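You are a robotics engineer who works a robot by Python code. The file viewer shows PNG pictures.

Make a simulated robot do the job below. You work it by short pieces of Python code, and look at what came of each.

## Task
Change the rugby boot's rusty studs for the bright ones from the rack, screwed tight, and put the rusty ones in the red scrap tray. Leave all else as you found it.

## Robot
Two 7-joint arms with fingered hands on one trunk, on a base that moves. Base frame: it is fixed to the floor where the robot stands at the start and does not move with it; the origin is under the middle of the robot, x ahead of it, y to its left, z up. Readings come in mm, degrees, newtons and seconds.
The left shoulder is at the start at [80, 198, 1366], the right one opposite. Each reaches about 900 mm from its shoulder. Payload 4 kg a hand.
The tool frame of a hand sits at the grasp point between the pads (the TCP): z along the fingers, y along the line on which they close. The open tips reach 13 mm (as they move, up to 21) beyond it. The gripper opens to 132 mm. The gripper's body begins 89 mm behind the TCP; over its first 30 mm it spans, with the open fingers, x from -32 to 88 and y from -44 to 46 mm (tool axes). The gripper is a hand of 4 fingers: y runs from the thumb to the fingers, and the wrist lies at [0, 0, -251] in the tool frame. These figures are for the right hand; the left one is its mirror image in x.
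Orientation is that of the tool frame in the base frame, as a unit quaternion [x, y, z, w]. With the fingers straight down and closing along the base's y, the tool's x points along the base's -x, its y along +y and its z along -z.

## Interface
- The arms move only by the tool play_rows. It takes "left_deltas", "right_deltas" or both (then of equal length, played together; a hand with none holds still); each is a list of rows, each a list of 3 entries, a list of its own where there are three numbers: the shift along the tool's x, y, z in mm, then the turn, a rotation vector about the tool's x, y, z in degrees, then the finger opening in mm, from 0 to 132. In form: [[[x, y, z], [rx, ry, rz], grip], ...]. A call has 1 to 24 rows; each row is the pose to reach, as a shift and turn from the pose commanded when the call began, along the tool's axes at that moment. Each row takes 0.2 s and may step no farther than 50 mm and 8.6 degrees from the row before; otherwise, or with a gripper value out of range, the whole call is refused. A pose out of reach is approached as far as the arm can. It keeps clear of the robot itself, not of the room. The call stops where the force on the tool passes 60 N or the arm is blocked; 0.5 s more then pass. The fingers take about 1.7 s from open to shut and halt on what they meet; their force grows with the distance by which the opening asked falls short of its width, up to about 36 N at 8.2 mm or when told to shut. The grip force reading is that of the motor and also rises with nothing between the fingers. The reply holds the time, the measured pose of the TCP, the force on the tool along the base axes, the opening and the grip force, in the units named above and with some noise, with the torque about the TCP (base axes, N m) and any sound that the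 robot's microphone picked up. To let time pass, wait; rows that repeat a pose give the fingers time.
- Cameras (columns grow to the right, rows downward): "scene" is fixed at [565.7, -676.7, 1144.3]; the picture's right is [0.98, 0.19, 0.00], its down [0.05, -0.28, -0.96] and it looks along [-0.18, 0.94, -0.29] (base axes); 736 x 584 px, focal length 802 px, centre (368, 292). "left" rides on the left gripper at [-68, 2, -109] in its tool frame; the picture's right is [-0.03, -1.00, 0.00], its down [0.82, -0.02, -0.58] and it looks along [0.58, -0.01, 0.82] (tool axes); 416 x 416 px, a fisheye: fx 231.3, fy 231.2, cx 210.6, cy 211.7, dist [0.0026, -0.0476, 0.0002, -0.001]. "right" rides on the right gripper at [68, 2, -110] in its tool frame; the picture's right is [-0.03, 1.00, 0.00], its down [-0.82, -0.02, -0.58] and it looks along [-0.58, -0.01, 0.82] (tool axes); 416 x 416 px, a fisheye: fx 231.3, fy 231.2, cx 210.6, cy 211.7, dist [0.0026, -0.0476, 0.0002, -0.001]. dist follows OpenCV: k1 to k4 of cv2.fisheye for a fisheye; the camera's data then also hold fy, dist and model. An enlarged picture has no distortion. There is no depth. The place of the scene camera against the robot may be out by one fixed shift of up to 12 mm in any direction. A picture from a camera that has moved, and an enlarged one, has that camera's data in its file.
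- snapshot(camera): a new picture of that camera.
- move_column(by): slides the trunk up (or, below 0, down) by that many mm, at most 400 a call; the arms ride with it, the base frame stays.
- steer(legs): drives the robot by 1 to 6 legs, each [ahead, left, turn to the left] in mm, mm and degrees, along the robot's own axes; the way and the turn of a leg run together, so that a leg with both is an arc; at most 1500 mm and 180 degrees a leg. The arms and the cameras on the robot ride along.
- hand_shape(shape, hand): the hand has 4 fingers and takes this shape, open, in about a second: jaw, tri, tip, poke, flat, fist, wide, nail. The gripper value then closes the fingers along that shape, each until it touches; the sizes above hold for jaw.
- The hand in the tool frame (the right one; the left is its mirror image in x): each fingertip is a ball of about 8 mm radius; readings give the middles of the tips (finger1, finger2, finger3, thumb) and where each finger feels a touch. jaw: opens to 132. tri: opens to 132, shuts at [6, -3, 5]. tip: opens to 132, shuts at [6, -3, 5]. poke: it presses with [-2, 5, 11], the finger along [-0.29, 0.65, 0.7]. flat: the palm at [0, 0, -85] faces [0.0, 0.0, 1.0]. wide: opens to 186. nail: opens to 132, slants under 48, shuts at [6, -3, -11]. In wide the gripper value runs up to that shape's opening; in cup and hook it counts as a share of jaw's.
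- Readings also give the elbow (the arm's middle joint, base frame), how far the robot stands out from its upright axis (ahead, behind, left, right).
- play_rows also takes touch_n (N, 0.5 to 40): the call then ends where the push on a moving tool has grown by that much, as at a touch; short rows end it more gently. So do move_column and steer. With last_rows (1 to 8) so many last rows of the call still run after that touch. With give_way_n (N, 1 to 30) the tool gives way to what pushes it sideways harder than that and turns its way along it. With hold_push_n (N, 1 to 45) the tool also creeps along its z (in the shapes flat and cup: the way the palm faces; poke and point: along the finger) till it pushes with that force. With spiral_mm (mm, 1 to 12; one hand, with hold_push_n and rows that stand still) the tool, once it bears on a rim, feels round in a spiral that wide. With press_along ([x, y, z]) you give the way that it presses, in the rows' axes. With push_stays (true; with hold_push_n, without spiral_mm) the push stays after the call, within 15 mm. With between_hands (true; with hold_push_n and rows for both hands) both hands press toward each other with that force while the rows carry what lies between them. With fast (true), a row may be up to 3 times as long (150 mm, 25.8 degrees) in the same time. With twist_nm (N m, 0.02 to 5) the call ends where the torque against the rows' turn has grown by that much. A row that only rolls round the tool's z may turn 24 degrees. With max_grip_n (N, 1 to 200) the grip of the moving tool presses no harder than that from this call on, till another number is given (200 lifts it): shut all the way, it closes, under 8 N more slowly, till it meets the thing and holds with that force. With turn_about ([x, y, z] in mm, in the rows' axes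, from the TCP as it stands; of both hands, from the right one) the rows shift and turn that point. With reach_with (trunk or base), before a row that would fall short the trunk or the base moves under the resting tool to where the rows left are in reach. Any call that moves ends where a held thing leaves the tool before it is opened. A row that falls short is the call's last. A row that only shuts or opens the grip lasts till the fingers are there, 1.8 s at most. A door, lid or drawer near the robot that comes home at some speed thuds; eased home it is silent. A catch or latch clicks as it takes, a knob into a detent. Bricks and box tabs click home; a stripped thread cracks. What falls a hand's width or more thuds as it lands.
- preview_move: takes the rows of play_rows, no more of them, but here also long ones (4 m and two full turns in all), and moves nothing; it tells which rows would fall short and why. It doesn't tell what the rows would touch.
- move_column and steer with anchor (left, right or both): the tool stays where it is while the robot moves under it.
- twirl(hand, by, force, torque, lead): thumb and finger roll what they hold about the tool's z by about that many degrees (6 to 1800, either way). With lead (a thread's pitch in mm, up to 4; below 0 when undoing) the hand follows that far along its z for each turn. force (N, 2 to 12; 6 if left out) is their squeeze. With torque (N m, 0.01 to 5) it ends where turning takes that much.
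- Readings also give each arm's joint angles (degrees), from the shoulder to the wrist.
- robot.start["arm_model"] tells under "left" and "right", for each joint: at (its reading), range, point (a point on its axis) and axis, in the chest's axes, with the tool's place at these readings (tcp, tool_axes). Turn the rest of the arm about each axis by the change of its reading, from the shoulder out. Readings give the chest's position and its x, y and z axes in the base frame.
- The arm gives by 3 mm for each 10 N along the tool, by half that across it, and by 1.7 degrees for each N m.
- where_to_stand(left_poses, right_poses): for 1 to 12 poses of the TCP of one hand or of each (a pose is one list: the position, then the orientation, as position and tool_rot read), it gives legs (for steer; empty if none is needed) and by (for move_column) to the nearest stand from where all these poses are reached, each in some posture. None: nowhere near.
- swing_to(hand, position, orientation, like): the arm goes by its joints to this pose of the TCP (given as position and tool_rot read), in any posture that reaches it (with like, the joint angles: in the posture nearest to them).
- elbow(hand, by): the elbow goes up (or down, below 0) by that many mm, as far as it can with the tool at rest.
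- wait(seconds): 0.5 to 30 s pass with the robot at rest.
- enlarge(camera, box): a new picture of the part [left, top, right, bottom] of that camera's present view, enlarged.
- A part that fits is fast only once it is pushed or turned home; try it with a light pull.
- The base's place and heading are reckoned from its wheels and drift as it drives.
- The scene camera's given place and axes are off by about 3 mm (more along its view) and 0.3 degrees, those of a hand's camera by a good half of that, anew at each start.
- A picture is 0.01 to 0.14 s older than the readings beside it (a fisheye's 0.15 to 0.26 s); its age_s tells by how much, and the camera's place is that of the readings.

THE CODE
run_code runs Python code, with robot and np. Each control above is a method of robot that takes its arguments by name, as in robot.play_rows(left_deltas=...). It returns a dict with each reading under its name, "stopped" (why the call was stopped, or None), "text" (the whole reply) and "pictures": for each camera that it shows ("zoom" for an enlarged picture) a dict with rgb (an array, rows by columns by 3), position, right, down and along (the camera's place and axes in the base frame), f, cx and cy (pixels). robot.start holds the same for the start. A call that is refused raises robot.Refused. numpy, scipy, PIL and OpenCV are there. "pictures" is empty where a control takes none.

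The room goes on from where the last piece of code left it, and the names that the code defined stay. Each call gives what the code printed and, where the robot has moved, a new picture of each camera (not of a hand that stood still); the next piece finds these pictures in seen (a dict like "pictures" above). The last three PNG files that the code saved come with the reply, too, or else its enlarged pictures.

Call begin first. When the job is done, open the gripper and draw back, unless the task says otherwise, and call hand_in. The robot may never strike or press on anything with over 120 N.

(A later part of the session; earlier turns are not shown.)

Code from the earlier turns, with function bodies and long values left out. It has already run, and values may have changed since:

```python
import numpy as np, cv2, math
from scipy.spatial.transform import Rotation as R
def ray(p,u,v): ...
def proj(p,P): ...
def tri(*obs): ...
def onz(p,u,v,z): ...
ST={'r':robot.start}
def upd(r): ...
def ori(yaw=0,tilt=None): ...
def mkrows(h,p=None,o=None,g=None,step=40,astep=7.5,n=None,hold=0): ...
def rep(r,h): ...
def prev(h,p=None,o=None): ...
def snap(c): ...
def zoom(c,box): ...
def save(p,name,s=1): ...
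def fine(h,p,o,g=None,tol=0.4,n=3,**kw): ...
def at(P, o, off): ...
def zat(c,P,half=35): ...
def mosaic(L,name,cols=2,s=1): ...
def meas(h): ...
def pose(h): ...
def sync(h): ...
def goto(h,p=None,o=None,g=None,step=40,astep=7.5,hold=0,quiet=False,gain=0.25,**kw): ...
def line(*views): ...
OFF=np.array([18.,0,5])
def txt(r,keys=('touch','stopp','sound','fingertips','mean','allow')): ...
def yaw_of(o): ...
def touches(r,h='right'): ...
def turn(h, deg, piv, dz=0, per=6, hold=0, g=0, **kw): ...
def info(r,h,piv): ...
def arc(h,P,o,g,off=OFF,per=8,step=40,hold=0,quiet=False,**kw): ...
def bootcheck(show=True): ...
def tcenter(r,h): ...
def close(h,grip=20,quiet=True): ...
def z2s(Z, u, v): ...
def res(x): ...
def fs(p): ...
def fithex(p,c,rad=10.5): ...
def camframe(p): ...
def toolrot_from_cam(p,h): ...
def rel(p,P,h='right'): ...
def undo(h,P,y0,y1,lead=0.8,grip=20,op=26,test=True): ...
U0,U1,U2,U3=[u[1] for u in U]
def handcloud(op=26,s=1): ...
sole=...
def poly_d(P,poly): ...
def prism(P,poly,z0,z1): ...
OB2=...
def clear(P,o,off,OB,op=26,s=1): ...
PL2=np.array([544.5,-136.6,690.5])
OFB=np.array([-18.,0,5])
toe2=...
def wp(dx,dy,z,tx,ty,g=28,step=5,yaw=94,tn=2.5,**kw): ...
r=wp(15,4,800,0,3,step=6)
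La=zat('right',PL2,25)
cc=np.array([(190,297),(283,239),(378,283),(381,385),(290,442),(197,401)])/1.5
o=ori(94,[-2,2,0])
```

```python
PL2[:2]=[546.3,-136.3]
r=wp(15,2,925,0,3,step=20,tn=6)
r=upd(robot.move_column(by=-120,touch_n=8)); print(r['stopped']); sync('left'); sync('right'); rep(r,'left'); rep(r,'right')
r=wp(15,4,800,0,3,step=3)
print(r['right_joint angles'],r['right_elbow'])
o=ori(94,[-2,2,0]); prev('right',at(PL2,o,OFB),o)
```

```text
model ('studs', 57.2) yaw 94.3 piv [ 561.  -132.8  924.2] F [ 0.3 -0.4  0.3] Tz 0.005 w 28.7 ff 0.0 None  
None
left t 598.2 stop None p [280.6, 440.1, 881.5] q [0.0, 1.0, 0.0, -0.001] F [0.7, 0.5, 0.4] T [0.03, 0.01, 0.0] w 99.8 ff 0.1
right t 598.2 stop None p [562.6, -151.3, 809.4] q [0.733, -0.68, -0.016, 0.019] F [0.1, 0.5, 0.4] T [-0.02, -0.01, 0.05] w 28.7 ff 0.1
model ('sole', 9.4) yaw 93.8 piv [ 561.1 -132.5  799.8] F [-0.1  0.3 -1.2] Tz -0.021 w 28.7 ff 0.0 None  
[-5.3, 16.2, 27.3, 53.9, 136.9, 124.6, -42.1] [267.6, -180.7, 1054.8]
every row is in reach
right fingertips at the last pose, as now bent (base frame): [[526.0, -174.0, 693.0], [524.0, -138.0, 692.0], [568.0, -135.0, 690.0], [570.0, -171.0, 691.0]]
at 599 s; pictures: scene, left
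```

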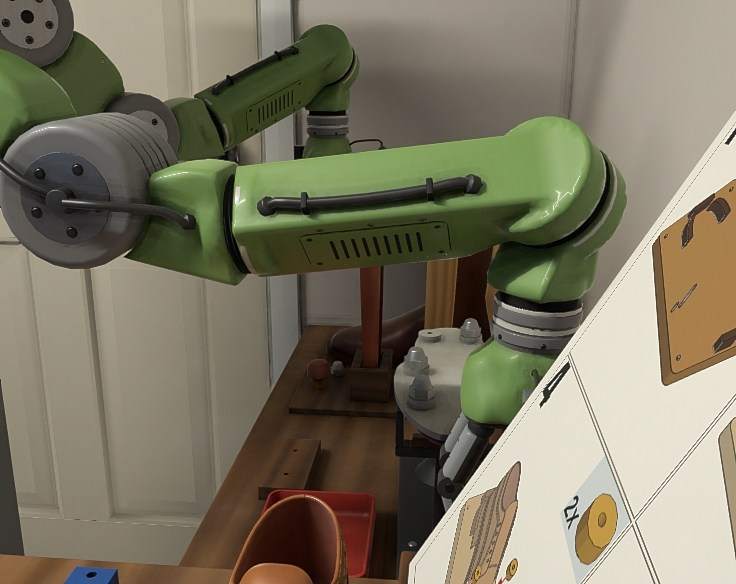

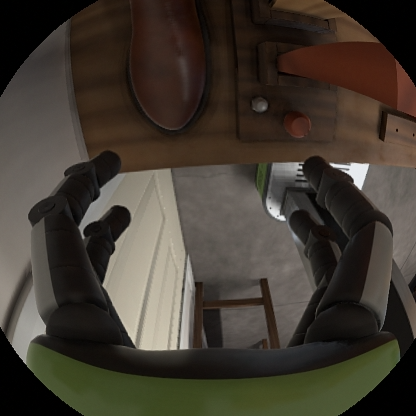

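```python
Lb=zat('right',PL2,25)
for w in ((18,6,775,0,6),(20,6,755,-0.5,8),(20,5,740,-2,8)):
    r=wp(*w,step=2.5)
    if r['stopped']: break
Lc=zat('right',PL2,25); mosaic([Lb,Lc],'a.png',s=1.5)
save(zoom('scene',[400,300,600,500]),'b.png')
print(r['right_joint angles'],r['right_elbow'])
```

```text
model ('side', 10.1) yaw 93.7 piv [ 563.8 -130.1  776.1] F [-0.4  0.4  0. ] Tz 0.013 w 28.7 ff 0.2 None  
model ('side', 8.5) yaw 93.9 piv [ 565.5 -130.3  755.6] F [-0.2  0.6  0.6] Tz 0.008 w 28.7 ff 0.1 None  
model ('side', 7.8) yaw 93.8 piv [ 565.8 -130.5  740.1] F [ 0.  -0.2 -0.4] Tz 0.020 w 28.7 ff 0.0 None  
[-6.0, 30.9, 12.3, 39.2, 143.5, 110.7, -33.6] [304.9, -176.4, 1070.9]
at 606 s; pictures: scene, right, a.png, b.png
```

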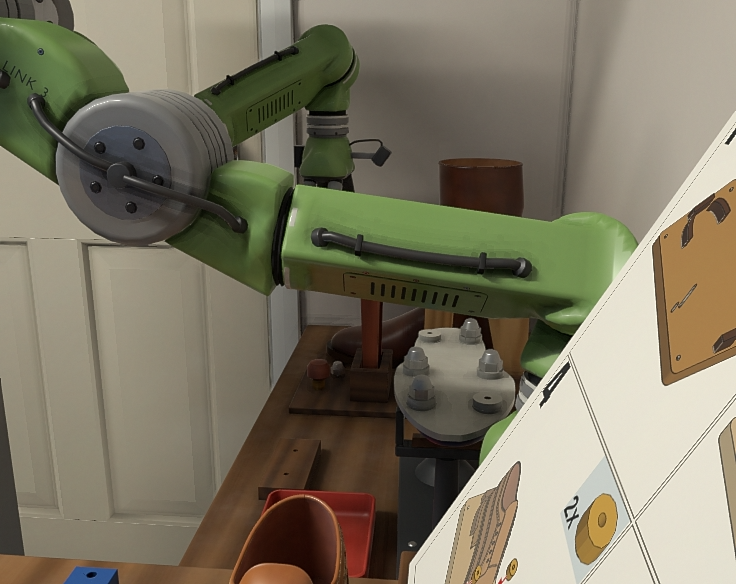

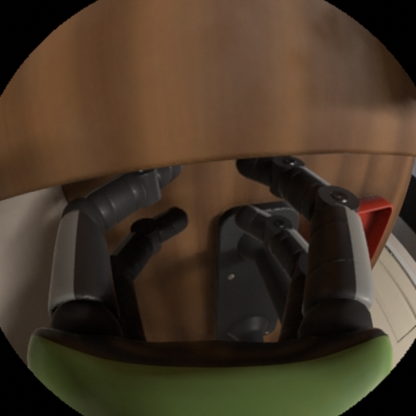

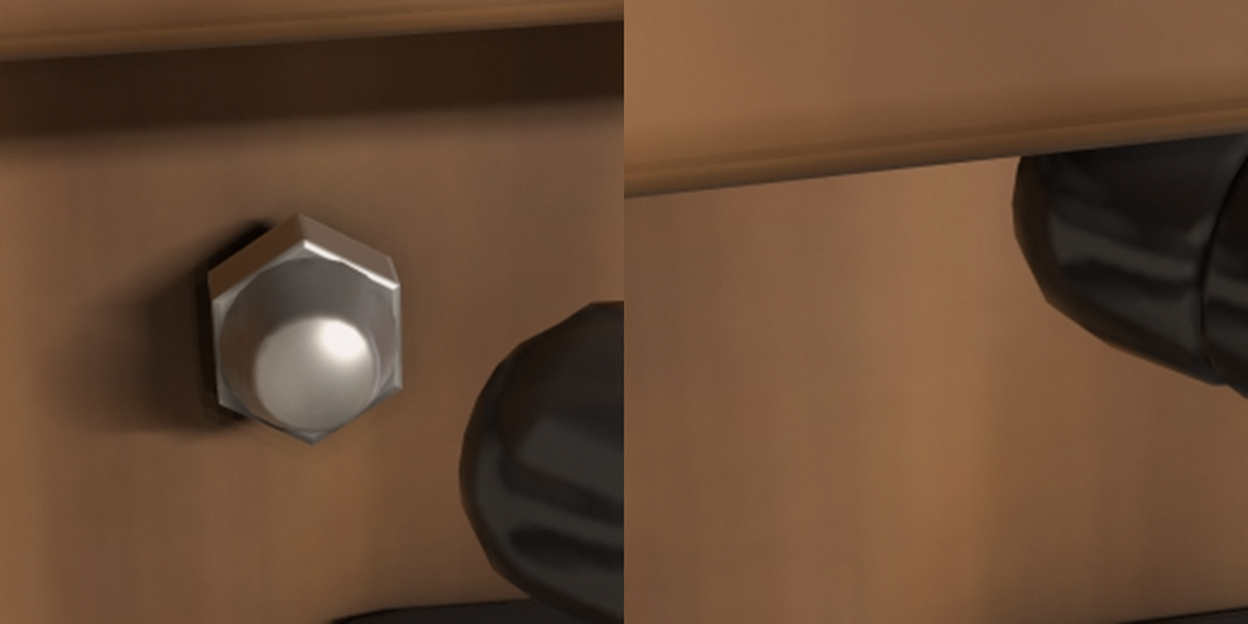

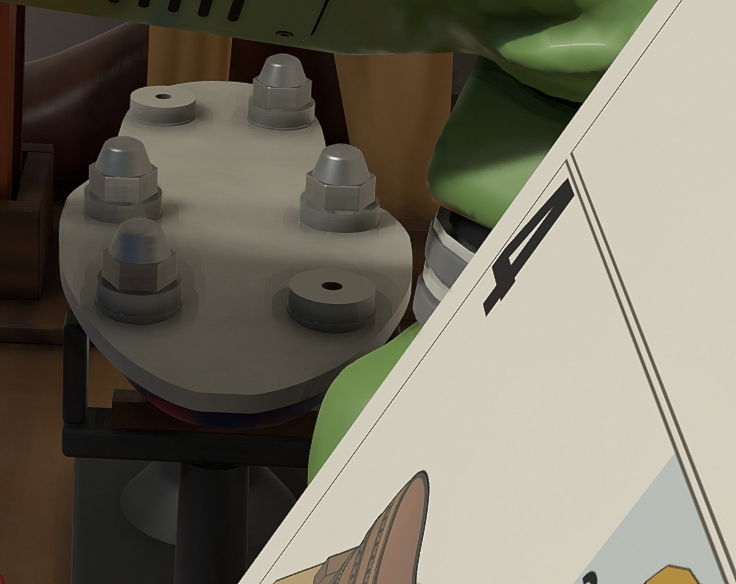

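```python
cc=np.array([(212,300),(305,242),(399,286),(401,387),(312,444),(218,403)])/1.5
fithex(Lb,cc); print(onz(Lb,*cc.mean(0),691.7))
PL2[:2]=[546.3,-136.0]
for w in ((10,2.5,728,-2,8),(0,0,722,-1.5,8),(0,0,712,-2,8),(0,0,703,-2.5,7)):
    r=wp(*w,step=1.5,tn=2)
    if r['stopped']: break
save(zoom('scene',[400,330,600,530]),'b.png')
```

```text
hex centre [ 547.3 -135.   692.9] corner angle 36.0 radii [10.6 10.3 10.5 10.5 10.4 10.6]
[ 547.2 -134.7  691.7]
model ('side', 6.1) yaw 93.8 piv [ 555.2 -132.9  728.2] F [-0.4  0.7  0.8] Tz -0.026 w 28.7 ff 0.1 None  
model ('side', 4.2) yaw 93.8 piv [ 547.1 -134.9  722.5] F [-0.2 -0.8  0.2] Tz -0.035 w 28.7 ff 0.0 None  
model ('sole', 3.8) yaw 93.8 piv [ 546.1 -136.1  710.8] F [-0.8 -0.1 -0.4] Tz -0.034 w 28.7 ff 0.1 None  
model ('side', 5.0) yaw 94.3 piv [ 546.1 -136.   703.4] F [0.2 0.1 0.3] Tz 0.024 w 28.7 ff 0.1 None
at 614 s; pictures: scene, right, b.png
```

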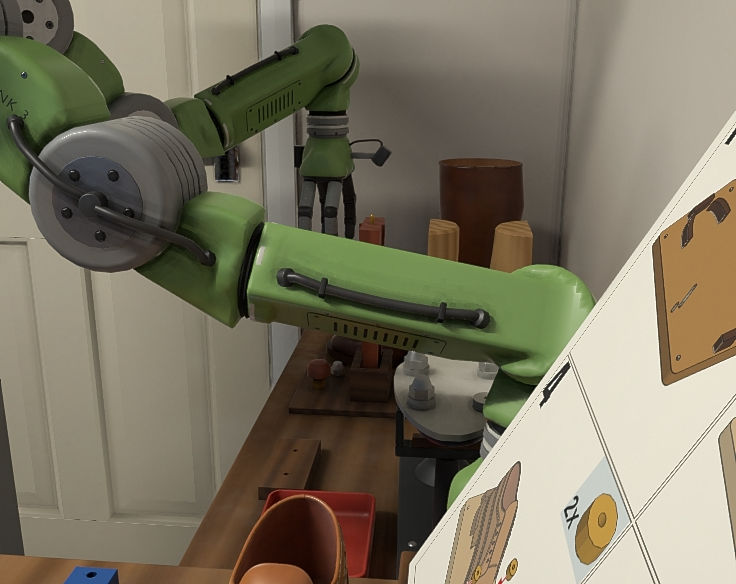

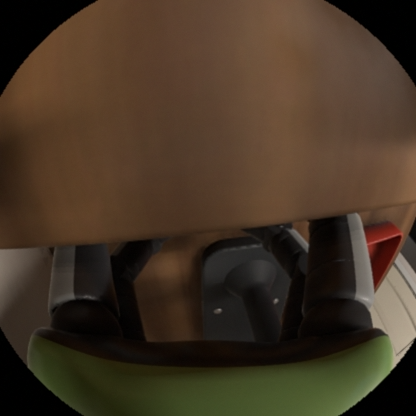

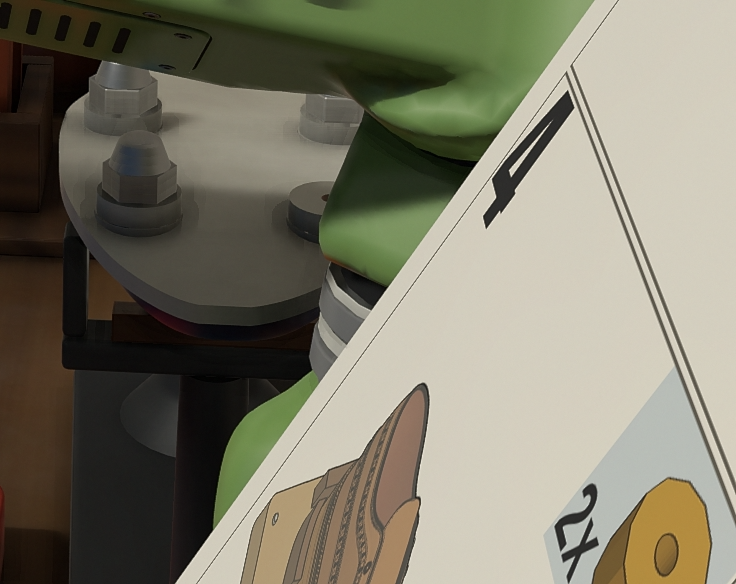

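```python
PL2[:2]=[546.5,-135.8]
r=wp(0,0,697,-2,3,step=1.2,tn=2,yaw=95)
if not r['stopped']: r=wp(0,0,694,-1.5,1,step=0.8,tn=2,yaw=95)
if not r['stopped']: r=wp(0,0,687,-1.5,1,step=0.6,tn=1.5,yaw=95)
txt(r)
```

```text
model ('upper', 4.3) yaw 94.9 piv [ 544.8 -135.4  696.5] F [ 0.   0.3 -0.7] Tz -0.049 w 28.7 ff 0.0 None  
model ('upper', 1.1) yaw 95.0 piv [ 545.1 -134.7  694. ] F [-0.1  0.2 -0.8] Tz -0.011 w 28.7 ff 0.1 None  
model ('upper', 1.3) yaw 94.9 piv [ 546.6 -134.7  690. ] F [-0.3 -0.3  0.9] Tz -0.026 w 29.5 ff 0.1 [None, None, [-23.1, -20.2, 14.0], None] stopped in row 11 (right hand): the force on the tool changed by as much as was asked; the commanded pose now lies on the row's line, as far along as the tool got 
right_fingertips: [[17.7, 22.0, 4.9], [-18.5, 22.0, 5.3], [-18.1, -21.4, 5.2], [18.6, -22.0, 4.6]]
right_touch: [-, -, [-23.1, -20.2, 14.0], -]
right joints allow a turn about the tool's z of: [200.0, -140.0]
stopped in row 11 (right hand): the force on the tool changed by as much as was asked; the commanded pose now lies on the row's line, as far along as the tool got
at 619 s; pictures: scene, right
```

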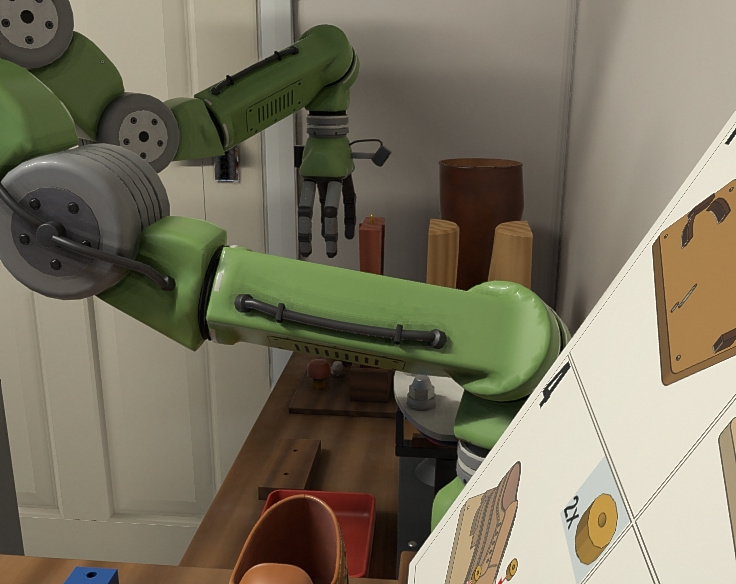

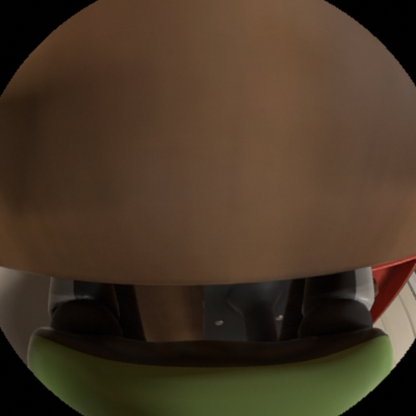

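```python
o=ori(95,[-1.5,1,0])
r=arc('right',[546.5,-135.3,691.0],o,23,off=OFB,hold=3)
for i in range(5):
    r=arc('right',None,None,0,off=OFB,hold=2,max_grip_n=5)
    if r['right_finger_force']>4: break
print(r['right_fingertips'])
```

```text
yaw 95.0 piv [ 545.4 -136.3  690.1] F [ 0.1 -0.   0.2] Tz 0.003 w 23.4 ff 0.0 None  
yaw 95.0 piv [ 545.4 -136.3  690.1] F [ 0.   0.2 -0.2] Tz -0.009 w 0.3 ff 5.1 None  
[[18.4, 6.5, 4.2], [-17.8, 5.7, 4.7], [-18.3, -5.6, 4.7], [17.0, -5.5, 4.6]]
at 622 s; pictures: scene, right
```

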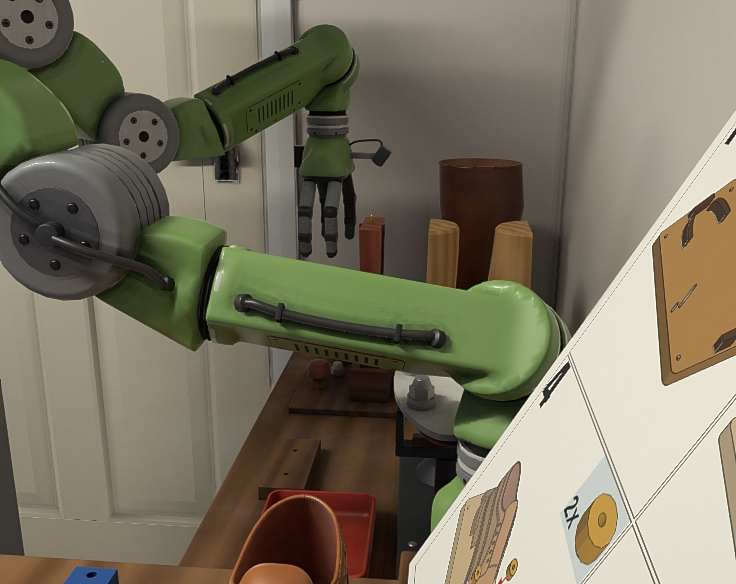

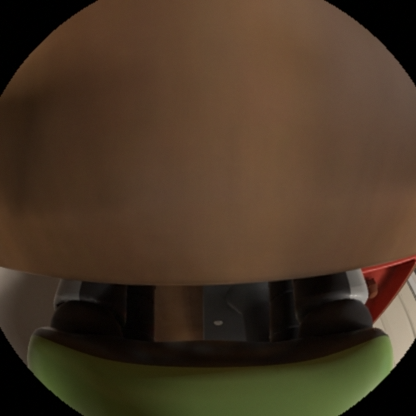

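```python
for w in ((0,0,697,-2,3),(0,0,703,-2.5,7),(0,0,712,-2,8),(0,0,722,-1.5,8),(10,2.5,730,-2,8),(20,5,740,-2,8),(20,6,755,-0.5,8),(18,6,775,0,6),(15,4,800,0,3)):
    r=wp(*w,step=3,tn=3,g=0 if w[2]<735 else 40)
    if r['stopped']: break
Ld=zat('right',PL2,50); save(Ld,'a.png',2)
```

```text
model ('upper', 4.6) yaw 94.4 piv [ 546.9 -136.1  696.5] F [0.  0.2 1.3] Tz -0.050 w 0.3 ff 5.3 None  
model ('side', 5.4) yaw 94.2 piv [ 547.6 -137.3  702. ] F [ 0.2  0.8 -0.4] Tz -0.005 w 0.3 ff 5.0 None  
model ('sole', 3.7) yaw 94.2 piv [ 548.4 -136.8  710.3] F [-0.1 -0.6 -0.3] Tz -0.013 w 0.3 ff 4.4 None  
model ('side', 4.5) yaw 94.1 piv [ 547.4 -137.3  721.8] F [ 0.8 -0.5 -0.2] Tz 0.053 w 0.3 ff 5.1 None  
model ('sole', 6.2) yaw 94.3 piv [ 557.2 -133.8  728.8] F [ 0.7  0.3 -0.3] Tz -0.037 w 0.3 ff 5.1 None  
model ('side', 8.1) yaw 94.3 piv [ 567.8 -130.8  739.2] F [-0.1  0.7 -0.7] Tz -0.020 w 40.2 ff 0.2 None  
model ('side', 8.9) yaw 94.2 piv [ 566.1 -133.3  755.3] F [-0.7 -0.5  0.5] Tz 0.006 w 40.3 ff 0.2 None  
model ('sole', 9.4) yaw 94.1 piv [ 564.  -129.6  774.6] F [-1.  -0.2 -0.1] Tz -0.018 w 40.3 ff 0.0 None  
model ('sole', 8.8) yaw 94.1 piv [ 562.4 -133.4  800.8] F [ 0.4  0.  -0.5] Tz 0.037 w 40.3 ff 0.0 None
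at 635 s; pictures: scene, right, a.png
```

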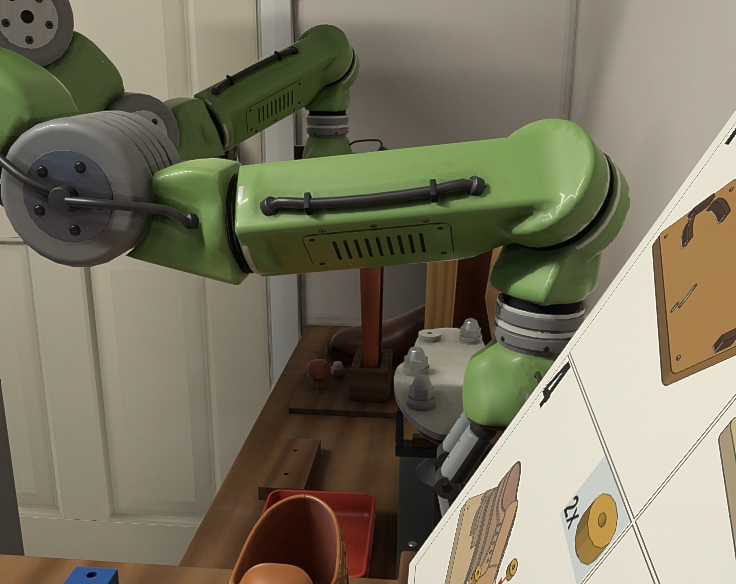

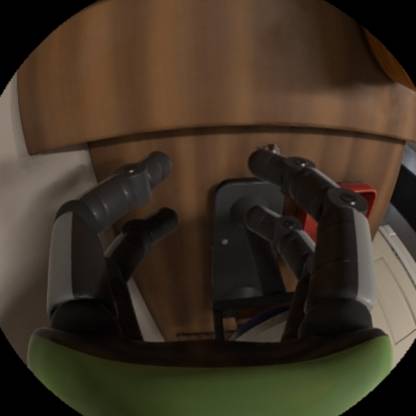

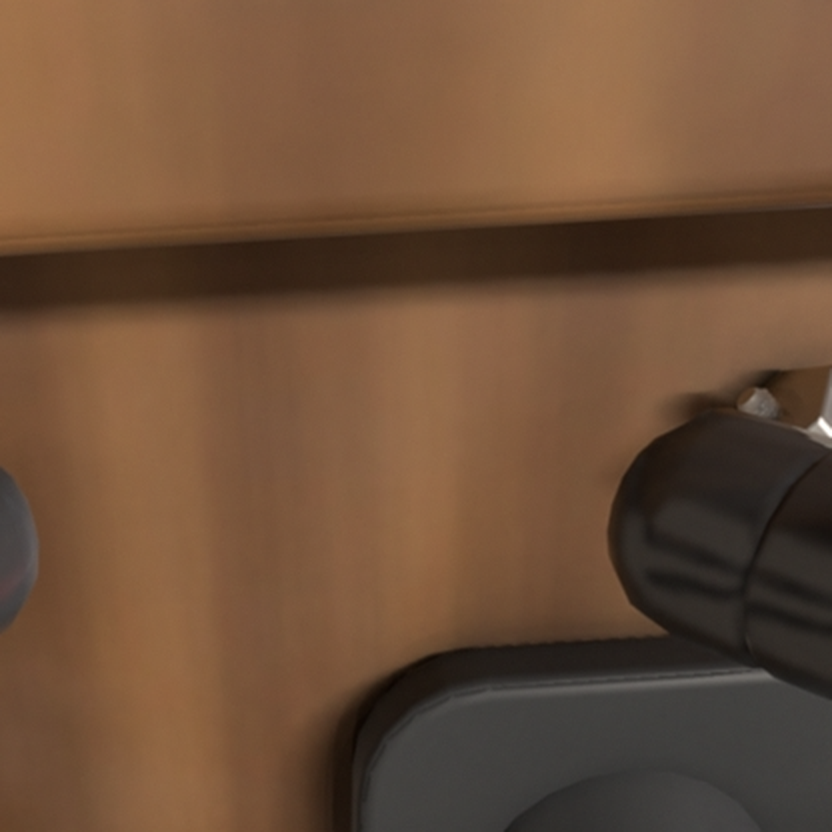

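```python
r=wp(10,0,860,0,0,step=10,g=60,tn=4)
r=arc('right',[520,-160,880],ori(94),100,off=OFB,step=15,touch_n=4)
Le=zat('right',[490,-140,690],25); Le0=snap('right')
r=arc('right',[470,-165,925],ori(94),100,off=OFB,step=15,touch_n=4)
r=arc('right',[470,-165,925],ori(5),100,off=OFB,step=15,touch_n=4)
r=arc('right',[440,-170,870],ori(5),90,off=OFB,step=15,touch_n=4)
Lf=zat('right',[490,-140,690],25); mosaic([Le,Lf],'a.png',s=1.6); save(Le0,'b.png',1.5)
```

```text
model ('sole', 14.0) yaw 94.1 piv [ 556.2 -135.9  858. ] F [-0.3  0.9 -0.2] Tz -0.014 w 59.9 ff 0.0 None  
yaw 94.1 piv [ 521.6 -158.   879.9] F [-0.3  0.2  0.3] Tz -0.025 w 98.4 ff 0.1 None  
yaw 94.0 piv [ 470.4 -166.9  924.9] F [ 0.4 -0.1  1. ] Tz 0.027 w 98.4 ff 0.0 None  
yaw 5.0 piv [ 468.6 -165.2  924.9] F [0.  0.5 0. ] Tz -0.019 w 98.4 ff 0.0 None  
yaw 5.2 piv [ 438.3 -169.8  870.4] F [-0.2  1.1  0.1] Tz -0.030 w 88.9 ff 0.0 None
at 649 s; pictures: scene, right, a.png, b.png
```

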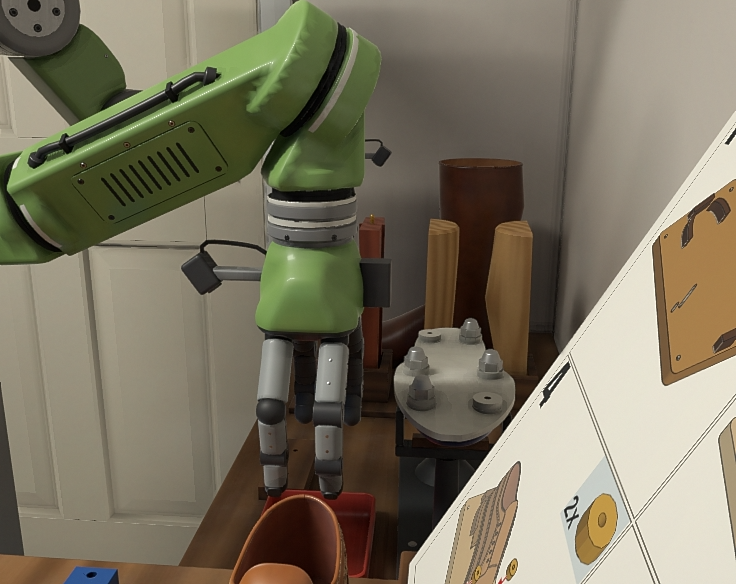

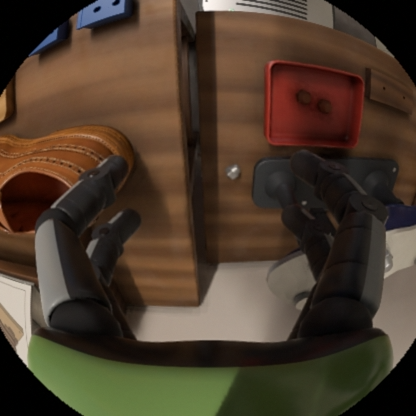

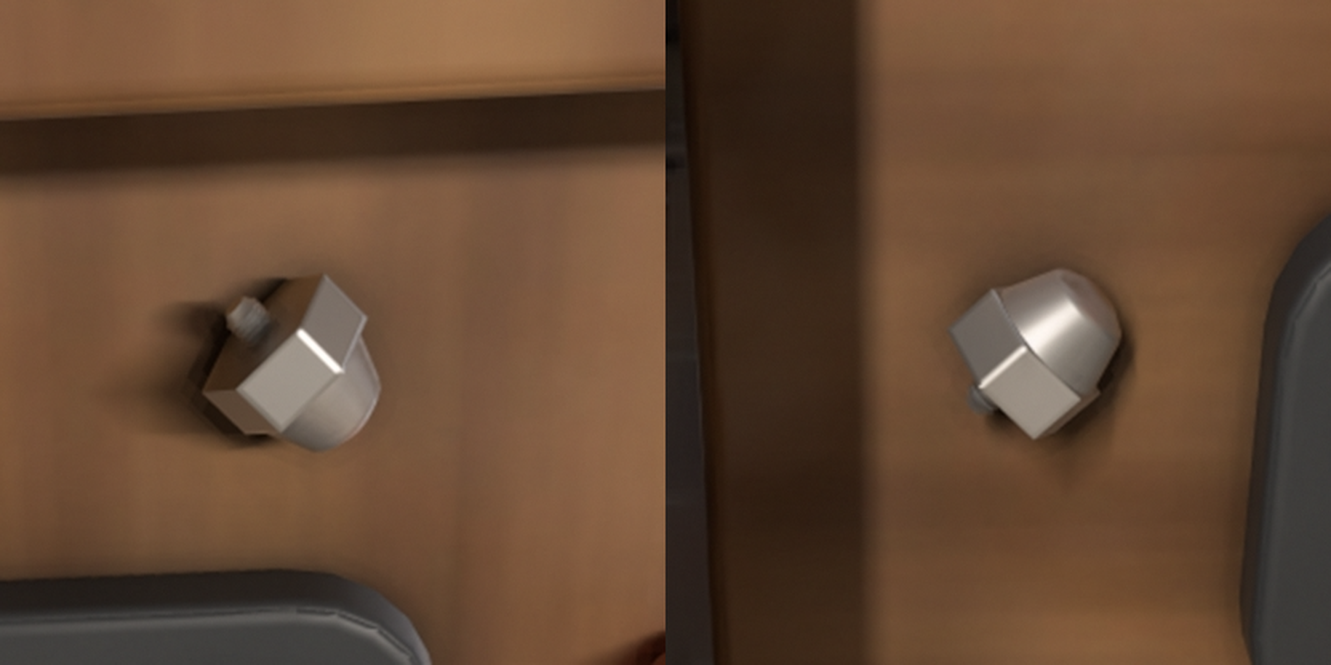

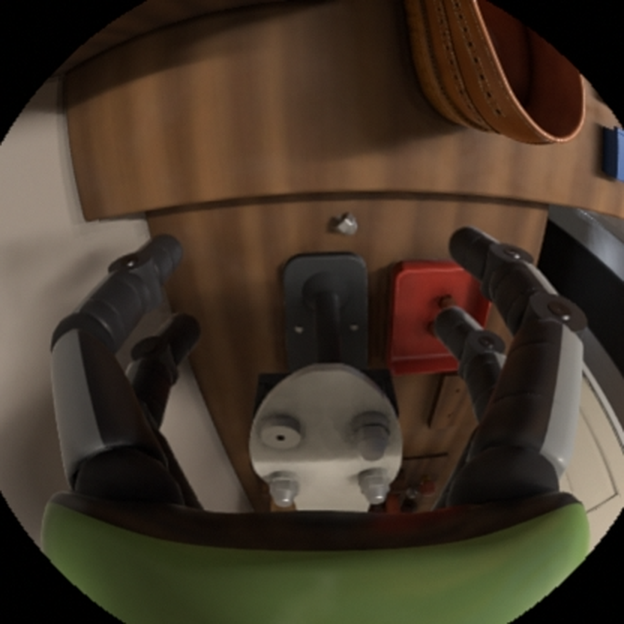

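```python
k=1/1.6
pairs=[((301,331),(981,385)),((341,373),(1026,347)),((283,431),(1081,400)),((239,391),(1035,439)),((325,275),(949,331)),((367,319),(994,290))]
Q=[]
for a,b in pairs:
    X,e=tri((Le,a[0]*k,a[1]*k),(Lf,(b[0]-665.6)*k,b[1]*k)); Q.append(X); print(X,e)
Q=np.array(Q); ax=(Q[1]-Q[0]+Q[2]-Q[3]+Q[5]-Q[4])/3; print('axis',ax,np.degrees(np.arctan2(ax[1],ax[0])),np.linalg.norm(ax))
print('top flat centre',Q[:4].mean(0))
k=1/1.5
print('post base',onz(U3,(897-624)*k,(1130-624)*k,692),onz(U0,397*k,222*k,692),onz(Le0,323*k,288*k,692))
print('post sides',onz(U3,(884-624)*k,(1140-624)*k,710),onz(U3,(924-624)*k,(1130-624)*k,710))
print('plate',[onz(Le0,u*k,v*k,688).round(0) for u,v in ((284,262),(292,253),(360,253),(368,262))])
print('cradle',[onz(Le0,u*k,v*k,815).round(0) for u,v in ((258,374),(390,370))])
```

```text
[ 493.6 -142.8  693.5] [0.6 0.6]
[ 488.  -137.7  693.3] [0.6 0.6]
[ 494.6 -129.9  693.8] [0.8 0.8]
[ 500.6 -135.   693.9] [0.6 0.6]
[ 490.3 -146.9  684.7] [0.8 0.8]
[ 484.4 -141.6  684.5] [0.7 0.7]
axis [-5.8  5.2 -0.2] 138.2435463173976 7.8139088020580045
top flat centre [ 494.2 -136.3  693.6]
post base [503.4 -64.6 692. ] [506.8 -61.6 692. ] [510.6 -69.1 692. ]
post sides [514.5 -65.  710. ] [492.4 -70.2 710. ]
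plate [array([550., -95., 688.]), array([ 543., -105.,  688.]), array([ 477., -108.,  688.]), array([468., -99., 688.])]
cradle [array([560., -67., 815.]), array([464., -75., 815.])]
at 649 s; pictures: none, as the robot has not moved
```

```python
def circ(c,r,n=10): return [(c[0]+r*math.cos(t),c[1]+r*math.sin(t)) for t in np.linspace(0,2*np.pi,n,endpoint=False)]
OB2['post']=(circ((507,-66),12),680,800); OB2['cone']=(circ((507,-66),21),680,704)
OB2['plate']=([(468,-100),(477,-108),(543,-105),(551,-96),(530,190),(445,180)],680,689)
OB2['tray']=([(332,-107),(442,-96),(430,40),(320,30)],680,706)
OB2['shoe']=([(470,-245),(400,-238),(380,-300),(420,-520),(520,-500),(495,-320)],777,860)
PS=np.array([493.0,-137.1,689.8])
def grip_ori(beta,theta,px,side=0):
    # hand leans toward azimuth beta by theta; pinch axis horizontal, across beta; px: pair that lies on the beta side
    yaw=beta if px<0 else beta-180
    a=np.radians(beta); axis=np.array([-math.sin(a),math.cos(a),0]); fw=np.array([math.cos(a),math.sin(a),0])
    return R.from_rotvec(np.radians(side)*fw)*R.from_rotvec(np.radians(theta)*axis)*ori(yaw)
out=[]
for px in (18,-18):
  for flip in (0,180):
    for beta in range(108,175,5):
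        for th in range(0,71,5):
            for side in (-6,0,6):
                o=grip_ori(beta+flip,th,px,side); c=clear(PS,o,[px,0,5],OB2,op=28)
                out.append((min(c.values()),px,beta+flip,th,side,{a:b for a,b in c.items() if b<12}))
for lim in (5,10,15,20,30,40):
    L=[b for b in out if abs(b[2]%180-138)<=lim]; L.sort(key=lambda b:-b[0]); print(lim); [print('  ',b) for b in L[:4]]
```

```text
5
   (-0.9, -18, 143, 55, -6, {'cradle': -0.9, 'plate': 1.0, 'post': 0.2, 'cone': 0.8})
   (-1.1, -18, 143, 60, -6, {'cradle': 5.2, 'plate': 0.6, 'post': 0.8, 'cone': -1.1, 'tray': 2.9})
   (-3.9, -18, 138, 60, -6, {'cradle': 1.9, 'plate': 1.3, 'post': -3.9, 'cone': -2.4, 'tray': 2.9})
   (-4.3, 18, 143, 40, -6, {'side': 7.5, 'cradle': -4.3, 'plate': 2.3, 'post': 0.7, 'upper': -1.1, 'cone': 5.6})
10
   (0.8, 18, 148, 40, -6, {'side': 4.4, 'cradle': 0.8, 'plate': 1.6, 'post': 3.4, 'upper': 3.2, 'cone': 5.2})
   (0.8, -18, 148, 40, -6, {'side': 4.4, 'cradle': 0.8, 'plate': 1.6, 'post': 3.4, 'upper': 3.2, 'cone': 5.2})
   (0.6, 18, 148, 45, -6, {'side': 7.6, 'cradle': 0.6, 'plate': 1.2, 'post': 3.5, 'upper': 10.6, 'cone': 3.8})
   (0.6, -18, 148, 45, -6, {'side': 7.6, 'cradle': 0.6, 'plate': 1.2, 'post': 3.5, 'upper': 10.6, 'cone': 3.8})
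15
   (1.0, 18, 153, 40, -6, {'side': 1.6, 'cradle': 5.0, 'plate': 1.0, 'post': 6.6, 'upper': 7.3, 'cone': 5.6})
   (1.0, -18, 153, 40, -6, {'side': 1.6, 'cradle': 5.0, 'plate': 1.0, 'post': 6.6, 'upper': 7.3, 'cone': 5.6})
   (0.8, 18, 148, 40, -6, {'side': 4.4, 'cradle': 0.8, 'plate': 1.6, 'post': 3.4, 'upper': 3.2, 'cone': 5.2})
   (0.8, -18, 148, 40, -6, {'side': 4.4, 'cradle': 0.8, 'plate': 1.6, 'post': 3.4, 'upper': 3.2, 'cone': 5.2})
20
   (1.0, 18, 153, 40, -6, {'side': 1.6, 'cradle': 5.0, 'plate': 1.0, 'post': 6.6, 'upper': 7.3, 'cone': 5.6})
   (1.0, -18, 153, 40, -6, {'side': 1.6, 'cradle': 5.0, 'plate': 1.0, 'post': 6.6, 'upper': 7.3, 'cone': 5.6})
   (0.8, 18, 148, 40, -6, {'side': 4.4, 'cradle': 0.8, 'plate': 1.6, 'post': 3.4, 'upper': 3.2, 'cone': 5.2})
   (0.8, -18, 148, 40, -6, {'side': 4.4, 'cradle': 0.8, 'plate': 1.6, 'post': 3.4, 'upper': 3.2, 'cone': 5.2})
30
   (1.0, 18, 153, 40, -6, {'side': 1.6, 'cradle': 5.0, 'plate': 1.0, 'post': 6.6, 'upper': 7.3, 'cone': 5.6})
   (1.0, -18, 153, 40, -6, {'side': 1.6, 'cradle': 5.0, 'plate': 1.0, 'post': 6.6, 'upper': 7.3, 'cone': 5.6})
   (0.8, 18, 148, 40, -6, {'side': 4.4, 'cradle': 0.8, 'plate': 1.6, 'post': 3.4, 'upper': 3.2, 'cone': 5.2})
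   (0.8, -18, 148, 40, -6, {'side': 4.4, 'cradle': 0.8, 'plate': 1.6, 'post': 3.4, 'upper': 3.2, 'cone': 5.2})
40
   (1.0, 18, 153, 40, -6, {'side': 1.6, 'cradle': 5.0, 'plate': 1.0, 'post': 6.6, 'upper': 7.3, 'cone': 5.6})
   (1.0, -18, 153, 40, -6, {'side': 1.6, 'cradle': 5.0, 'plate': 1.0, 'post': 6.6, 'upper': 7.3, 'cone': 5.6})
   (0.8, 18, 148, 40, -6, {'side': 4.4, 'cradle': 0.8, 'plate': 1.6, 'post': 3.4, 'upper': 3.2, 'cone': 5.2})
   (0.8, -18, 148, 40, -6, {'side': 4.4, 'cradle': 0.8, 'plate': 1.6, 'post': 3.4, 'upper': 3.2, 'cone': 5.2})
at 649 s; pictures: none, as the robot has not moved
```

```python
r=arc('right',[420,-120,910],ori(5),60,off=OFB,step=15,touch_n=5)
r=arc('right',[390,-60,900],ori(101),26,off=OFB,step=15,hold=4)
ims=[]
a=zat('scene',[390,-70,950],90); ims.append(a)
r=upd(robot.hand_shape(shape='jaw',hand='right'))
r=arc('right',None,None,26,off=OFB,hold=10); print(r['right_fingertips'])
ims.append(zat('scene',[390,-70,950],90))
mosaic(ims,'a.png')
print(line((U2,(168/1.5,0),(323/1.5,416)),(U0,(77/1.5,0),(141/1.5,416))))
```

```text
yaw 5.2 piv [ 421.5 -120.2  909.9] F [ 0.1  0.2 -0.2] Tz -0.003 w 59.7 ff 0.1 None  
yaw 101.0 piv [390.5 -60.1 898.6] F [-0.1 -0.2  0.2] Tz 0.018 w 25.5 ff 0.1 None  
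yaw 101.0 piv [390.5 -60.1 898.6] F [0.1 0.2 0.2] Tz -0.018 w 25.5 ff 0.1 None  
[[17.6, 20.8, 4.6], [-18.0, 21.2, 5.1], [-18.5, -22.2, 4.8], [17.8, -20.7, 5.4]]
[(400, array([-199.6,  751.8]), array([], dtype=float64)), (550, array([-186. ,  749.7]), array([], dtype=float64))]
at 661 s; pictures: scene, right, a.png
```

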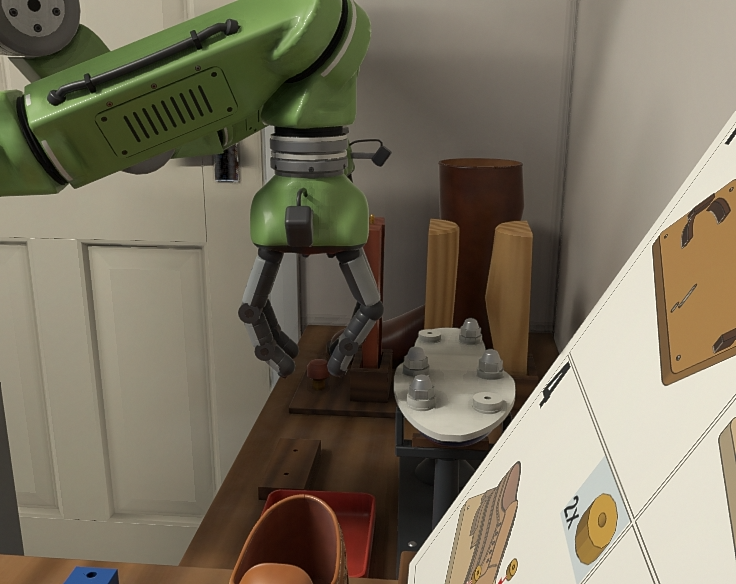

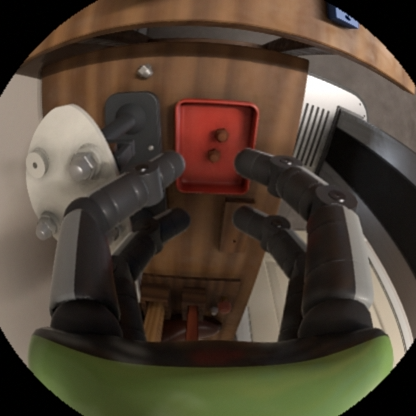

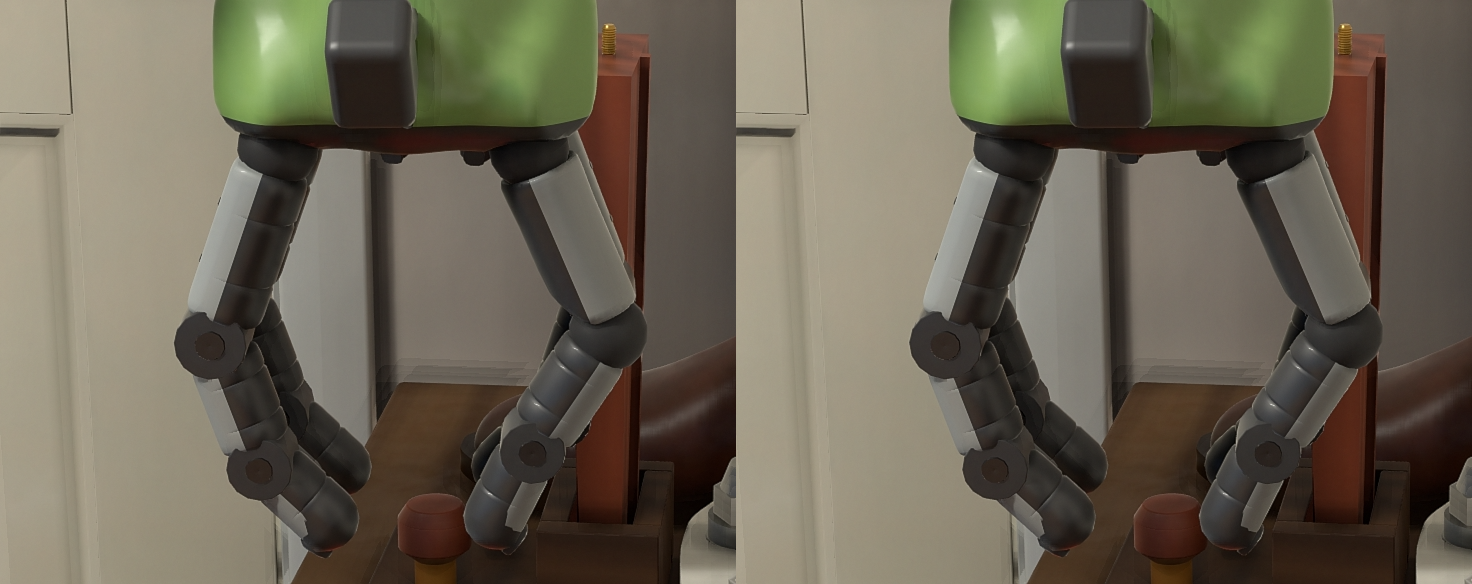

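```python
r=upd(robot.hand_shape(shape='tip',hand='right')); r=arc('right',None,None,26,off=OFB,hold=10)
def handcloud(op=26,s=1):
    S=[]
    def seg(a,b,r,n=6):
        for t in np.linspace(0,1,n): S.append(list(np.array(a)*(1-t)+np.array(b)*t)+[r])
    h=op/2; kn=49.4+0.5*(h-15.3)
    for x in (18,-18):
        for sy in (1,-1):
            seg([x,sy*(h+8),5],[x,sy*(h+20.5),-10.5],8.0,4)
            S.append([x-4,sy*(h+8),13,1]); S.append([x+4,sy*(h+8),13,1])
            seg([x-2,sy*(h+20.5),-10.5],[x+2,sy*(h+20.5),-10.5],8,2)
            seg([x,sy*(h+20.5),-10.5],[x,sy*kn,-41.5],8.7,5)
            seg([x-2,sy*kn,-41.5],[x+2,sy*kn,-41.5],9,2)
            seg([x,sy*kn,-41.5],[x,sy*30,-86],9.7,6)
    for x in np.linspace(-22,22,4):
        for y in np.linspace(-33,33,5):
            for z in (-99,-110,-122): S.append([x,y,z,12.5])
    seg([0,0,-135],[0,0,-180],31,5); seg([0,0,-215],[0,0,-260],46,3)
    for z in (-110,-127): seg([-36,0,z],[-46,0,z],10,2)
    seg([35,2,-120],[70,2,-120],6); seg([72,2,-115],[80,2,-126],14,2); seg([35,2,-138],[72,2,-142],4)
    S=np.array(S,float); S[:,0]*=s; return S
OB2['side']=(OB2['side'][0],750,777)
def lowest(P,o,off,op=26):
    S=handcloud(op); return ((o.apply(S[:,:3])+at(P,o,off))[:,2]-S[:,3]).min()
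out=[]
for px in (18,-18):
    for beta in range(138,172,3):
        for th in range(20,66,3):
            for side in (-8,-6,-4,-2,0,2,4):
                o=grip_ori(beta,th,px,side); P=PS.copy(); P[2]+=680.3-lowest(P,o,[px,0,5])
                c=clear(P,o,[px,0,5],OB2,op=26)
                out.append((min(c.values()),px,beta,th,side,round(P[2],1),{a:b for a,b in c.items() if b<10}))
for lim in (3,6,9,12,15,21,33):
    L=[b for b in out if abs(b[2]%180-138)<=lim]; L.sort(key=lambda b:-b[0]+0.1*abs(b[4])); print(lim); [print('  ',b) for b in L[:3]]
```

```text
yaw 101.0 piv [390.5 -60.1 898.6] F [ 0.1 -0.   0.1] Tz -0.009 w 24.6 ff 0.1 None  
3
   (-1.0, -18, 141, 62, -8, np.float64(691.4), {'cradle': 7.5, 'plate': 3.6, 'post': -1.0, 'cone': 0.9, 'tray': 4.4})
   (-1.2, -18, 141, 56, -8, np.float64(691.9), {'cradle': -1.1, 'plate': 4.7, 'post': -1.2, 'cone': 3.9})
   (-1.2, -18, 141, 59, -8, np.float64(691.7), {'cradle': 2.7, 'plate': 4.3, 'post': -1.2, 'cone': 2.4})
6
   (1.8, -18, 144, 62, -8, np.float64(691.4), {'cradle': 9.7, 'plate': 3.4, 'post': 2.1, 'cone': 1.8, 'tray': 4.4})
   (1.7, -18, 144, 59, -8, np.float64(691.7), {'cradle': 5.1, 'plate': 3.8, 'post': 1.7, 'cone': 3.2})
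   (1.4, -18, 144, 56, -8, np.float64(691.9), {'cradle': 1.6, 'plate': 4.2, 'post': 1.4, 'cone': 4.5})
9
   (3.9, -18, 147, 56, -8, np.float64(691.9), {'cradle': 4.6, 'plate': 3.9, 'post': 4.2, 'cone': 4.9})
   (3.5, 18, 147, 50, -8, np.float64(692.3), {'cradle': 3.7, 'plate': 4.7, 'post': 3.5, 'cone': 6.6, 'tray': 8.0})
   (3.5, -18, 147, 50, -8, np.float64(692.3), {'cradle': 3.7, 'plate': 4.7, 'post': 3.5, 'cone': 6.6})
12
   (4.7, 18, 150, 47, -8, np.float64(692.5), {'side': 6.0, 'cradle': 7.1, 'plate': 4.7, 'post': 5.6, 'cone': 7.8})
   (4.7, -18, 150, 47, -8, np.float64(692.5), {'side': 6.0, 'cradle': 7.1, 'plate': 4.7, 'post': 5.6, 'cone': 7.8})
   (4.4, 18, 150, 50, -8, np.float64(692.3), {'side': 8.0, 'cradle': 6.2, 'plate': 4.4, 'post': 6.1, 'cone': 7.0, 'tray': 8.0})
15
   (4.7, 18, 150, 47, -8, np.float64(692.5), {'side': 6.0, 'cradle': 7.1, 'plate': 4.7, 'post': 5.6, 'cone': 7.8})
   (4.7, -18, 150, 47, -8, np.float64(692.5), {'side': 6.0, 'cradle': 7.1, 'plate': 4.7, 'post': 5.6, 'cone': 7.8})
   (4.4, 18, 150, 50, -8, np.float64(692.3), {'side': 8.0, 'cradle': 6.2, 'plate': 4.4, 'post': 6.1, 'cone': 7.0, 'tray': 8.0})
21
   (4.7, 18, 150, 47, -8, np.float64(692.5), {'side': 6.0, 'cradle': 7.1, 'plate': 4.7, 'post': 5.6, 'cone': 7.8})
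   (4.7, -18, 150, 47, -8, np.float64(692.5), {'side': 6.0, 'cradle': 7.1, 'plate': 4.7, 'post': 5.6, 'cone': 7.8})
   (4.4, 18, 150, 50, -8, np.float64(692.3), {'side': 8.0, 'cradle': 6.2, 'plate': 4.4, 'post': 6.1, 'cone': 7.0, 'tray': 8.0})
33
   (4.7, 18, 150, 47, -8, np.float64(692.5), {'side': 6.0, 'cradle': 7.1, 'plate': 4.7, 'post': 5.6, 'cone': 7.8})
   (4.7, -18, 150, 47, -8, np.float64(692.5), {'side': 6.0, 'cradle': 7.1, 'plate': 4.7, 'post': 5.6, 'cone': 7.8})
   (4.4, 18, 150, 50, -8, np.float64(692.3), {'side': 8.0, 'cradle': 6.2, 'plate': 4.4, 'post': 6.1, 'cone': 7.0, 'tray': 8.0})
at 667 s; pictures: scene
```

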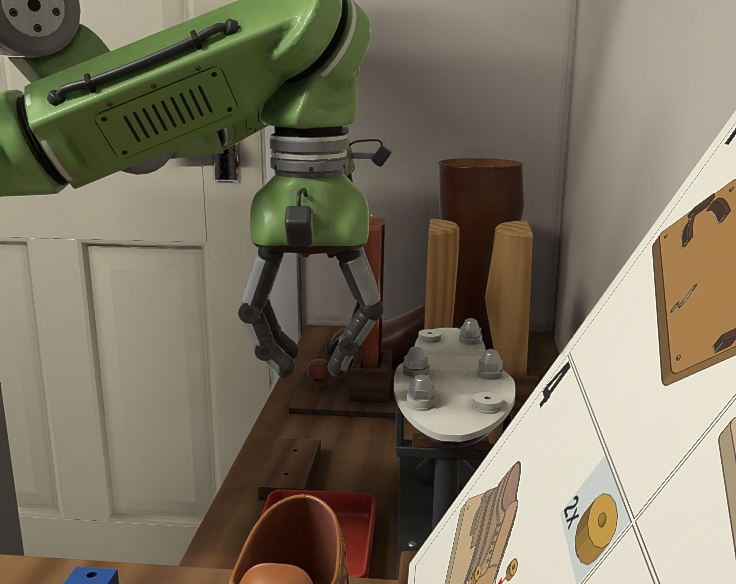

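```python
for side in (-8,-6,-5,-4,-2):
    L=[b for b in out if b[4]==side and b[1]==18 and b[2]<=156]; L.sort(key=lambda b:-b[0]); print(L[:2])
BETA,TH,SIDE=151,47,-5
oG=grip_ori(BETA,TH,18,SIDE); PG=PS.copy(); PG[2]+=680.3-lowest(PG,oG,OFF); print(PG,clear(PG,oG,OFF,OB2))
for az in (150,160,170):
  for el in (20,35,50,65):
    d=np.array([math.cos(math.radians(el))*math.cos(math.radians(az)),math.cos(math.radians(el))*math.sin(math.radians(az)),math.sin(math.radians(el))])
    print(az,el,[min(clear(PG+s*d,oG,OFF,OB2).items(),key=lambda a:a[1]) for s in (5,10,20,30,45,60,90,130)])
```

```text
[(4.7, 18, 150, 47, -8, np.float64(692.5), {'side': 6.0, 'cradle': 7.1, 'plate': 4.7, 'post': 5.6, 'cone': 7.8}), (4.4, 18, 150, 50, -8, np.float64(692.3), {'side': 8.0, 'cradle': 6.2, 'plate': 4.4, 'post': 6.1, 'cone': 7.0, 'tray': 8.0})]
[(3.4, 18, 150, 47, -6, np.float64(691.8), {'side': 7.1, 'cradle': 3.4, 'plate': 3.4, 'post': 4.4, 'cone': 6.2}), (3.4, 18, 153, 44, -6, np.float64(692.0), {'side': 3.5, 'cradle': 6.4, 'plate': 3.4, 'post': 6.4, 'cone': 7.5})]
[]
[(2.2, 18, 153, 41, -4, np.float64(691.4), {'side': 3.1, 'cradle': 2.2, 'plate': 2.4, 'post': 4.6, 'upper': 6.6, 'cone': 6.4}), (2.1, 18, 153, 44, -4, np.float64(691.3), {'side': 4.8, 'cradle': 3.2, 'plate': 2.1, 'post': 5.3, 'cone': 5.9})]
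[(1.0, 18, 156, 38, -2, np.float64(690.8), {'side': 1.7, 'cradle': 1.6, 'plate': 1.0, 'post': 5.1, 'upper': 2.4, 'cone': 6.0}), (0.8, 18, 156, 41, -2, np.float64(690.7), {'side': 3.2, 'cradle': 1.7, 'plate': 0.8, 'post': 6.0, 'upper': 7.6, 'cone': 5.7})]
[ 493.  -137.1  691.5] {'side': 7.1, 'sole': 29.8, 'cradle': 2.4, 'plate': 2.6, 'wall': 151.2, 'post': 4.7, 'upper': 15.3, 'studs': 44.6, 'cone': 5.6, 'tray': 13.8, 'shoe': 61.8}
150 20 [('cradle', 2.1), ('cradle', 1.7), ('plate', 3.0), ('plate', 5.2), ('cradle', 7.2), ('tray', 7.0), ('tray', 8.7), ('tray', 18.8)]
150 35 [('cradle', 2.2), ('cradle', 1.6), ('cradle', 3.8), ('cradle', 1.1), ('cradle', -3.9), ('cradle', -3.4), ('cradle', 3.3), ('cradle', 22.9)]
150 50 [('cradle', 2.5), ('cradle', 1.7), ('cradle', 2.4), ('cradle', 1.3), ('cradle', -4.1), ('cradle', -9.5), ('cradle', -7.6), ('cradle', 6.0)]
150 65 [('cradle', 2.5), ('cradle', 2.2), ('cradle', 1.6), ('cradle', 2.3), ('cradle', 1.4), ('upper', -3.3), ('upper', -11.8), ('sole', -8.8)]
160 20 [('cradle', 2.9), ('cradle', 3.3), ('plate', 4.1), ('plate', 5.6), ('cradle', 9.7), ('tray', 3.8), ('tray', 8.7), ('tray', 21.8)]
160 35 [('cradle', 2.9), ('cradle', 3.0), ('cradle', 6.2), ('cradle', 4.5), ('cradle', 0.9), ('cradle', -2.5), ('cradle', 10.8), ('cradle', 34.1)]
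160 50 [('cradle', 3.0), ('cradle', 2.9), ('cradle', 4.5), ('cradle', 4.3), ('cradle', 0.3), ('cradle', -3.6), ('cradle', 0.0), ('cradle', 16.1)]
160 65 [('cradle', 2.9), ('cradle', 2.9), ('cradle', 3.1), ('cradle', 4.4), ('cradle', 4.3), ('upper', -3.1), ('upper', -6.2), ('sole', -0.7)]
170 20 [('plate', 3.4), ('plate', 4.5), ('plate', 5.7), ('plate', 7.8), ('tray', 11.1), ('tray', 6.7), ('tray', 11.0), ('tray', 22.4)]
170 35 [('cradle', 3.6), ('cradle', 4.4), ('cradle', 8.5), ('cradle', 8.3), ('cradle', 6.6), ('cradle', 3.7), ('cradle', 19.4), ('side', 42.4)]
170 50 [('cradle', 3.6), ('cradle', 4.0), ('cradle', 6.4), ('cradle', 7.4), ('cradle', 5.2), ('cradle', 2.7), ('cradle', 6.4), ('cradle', 26.7)]
170 65 [('cradle', 3.2), ('cradle', 3.6), ('cradle', 4.5), ('cradle', 6.3), ('upper', 6.0), ('upper', -2.0), ('upper', -2.2), ('sole', 6.1)]
at 667 s; pictures: none, as the robot has not moved
```

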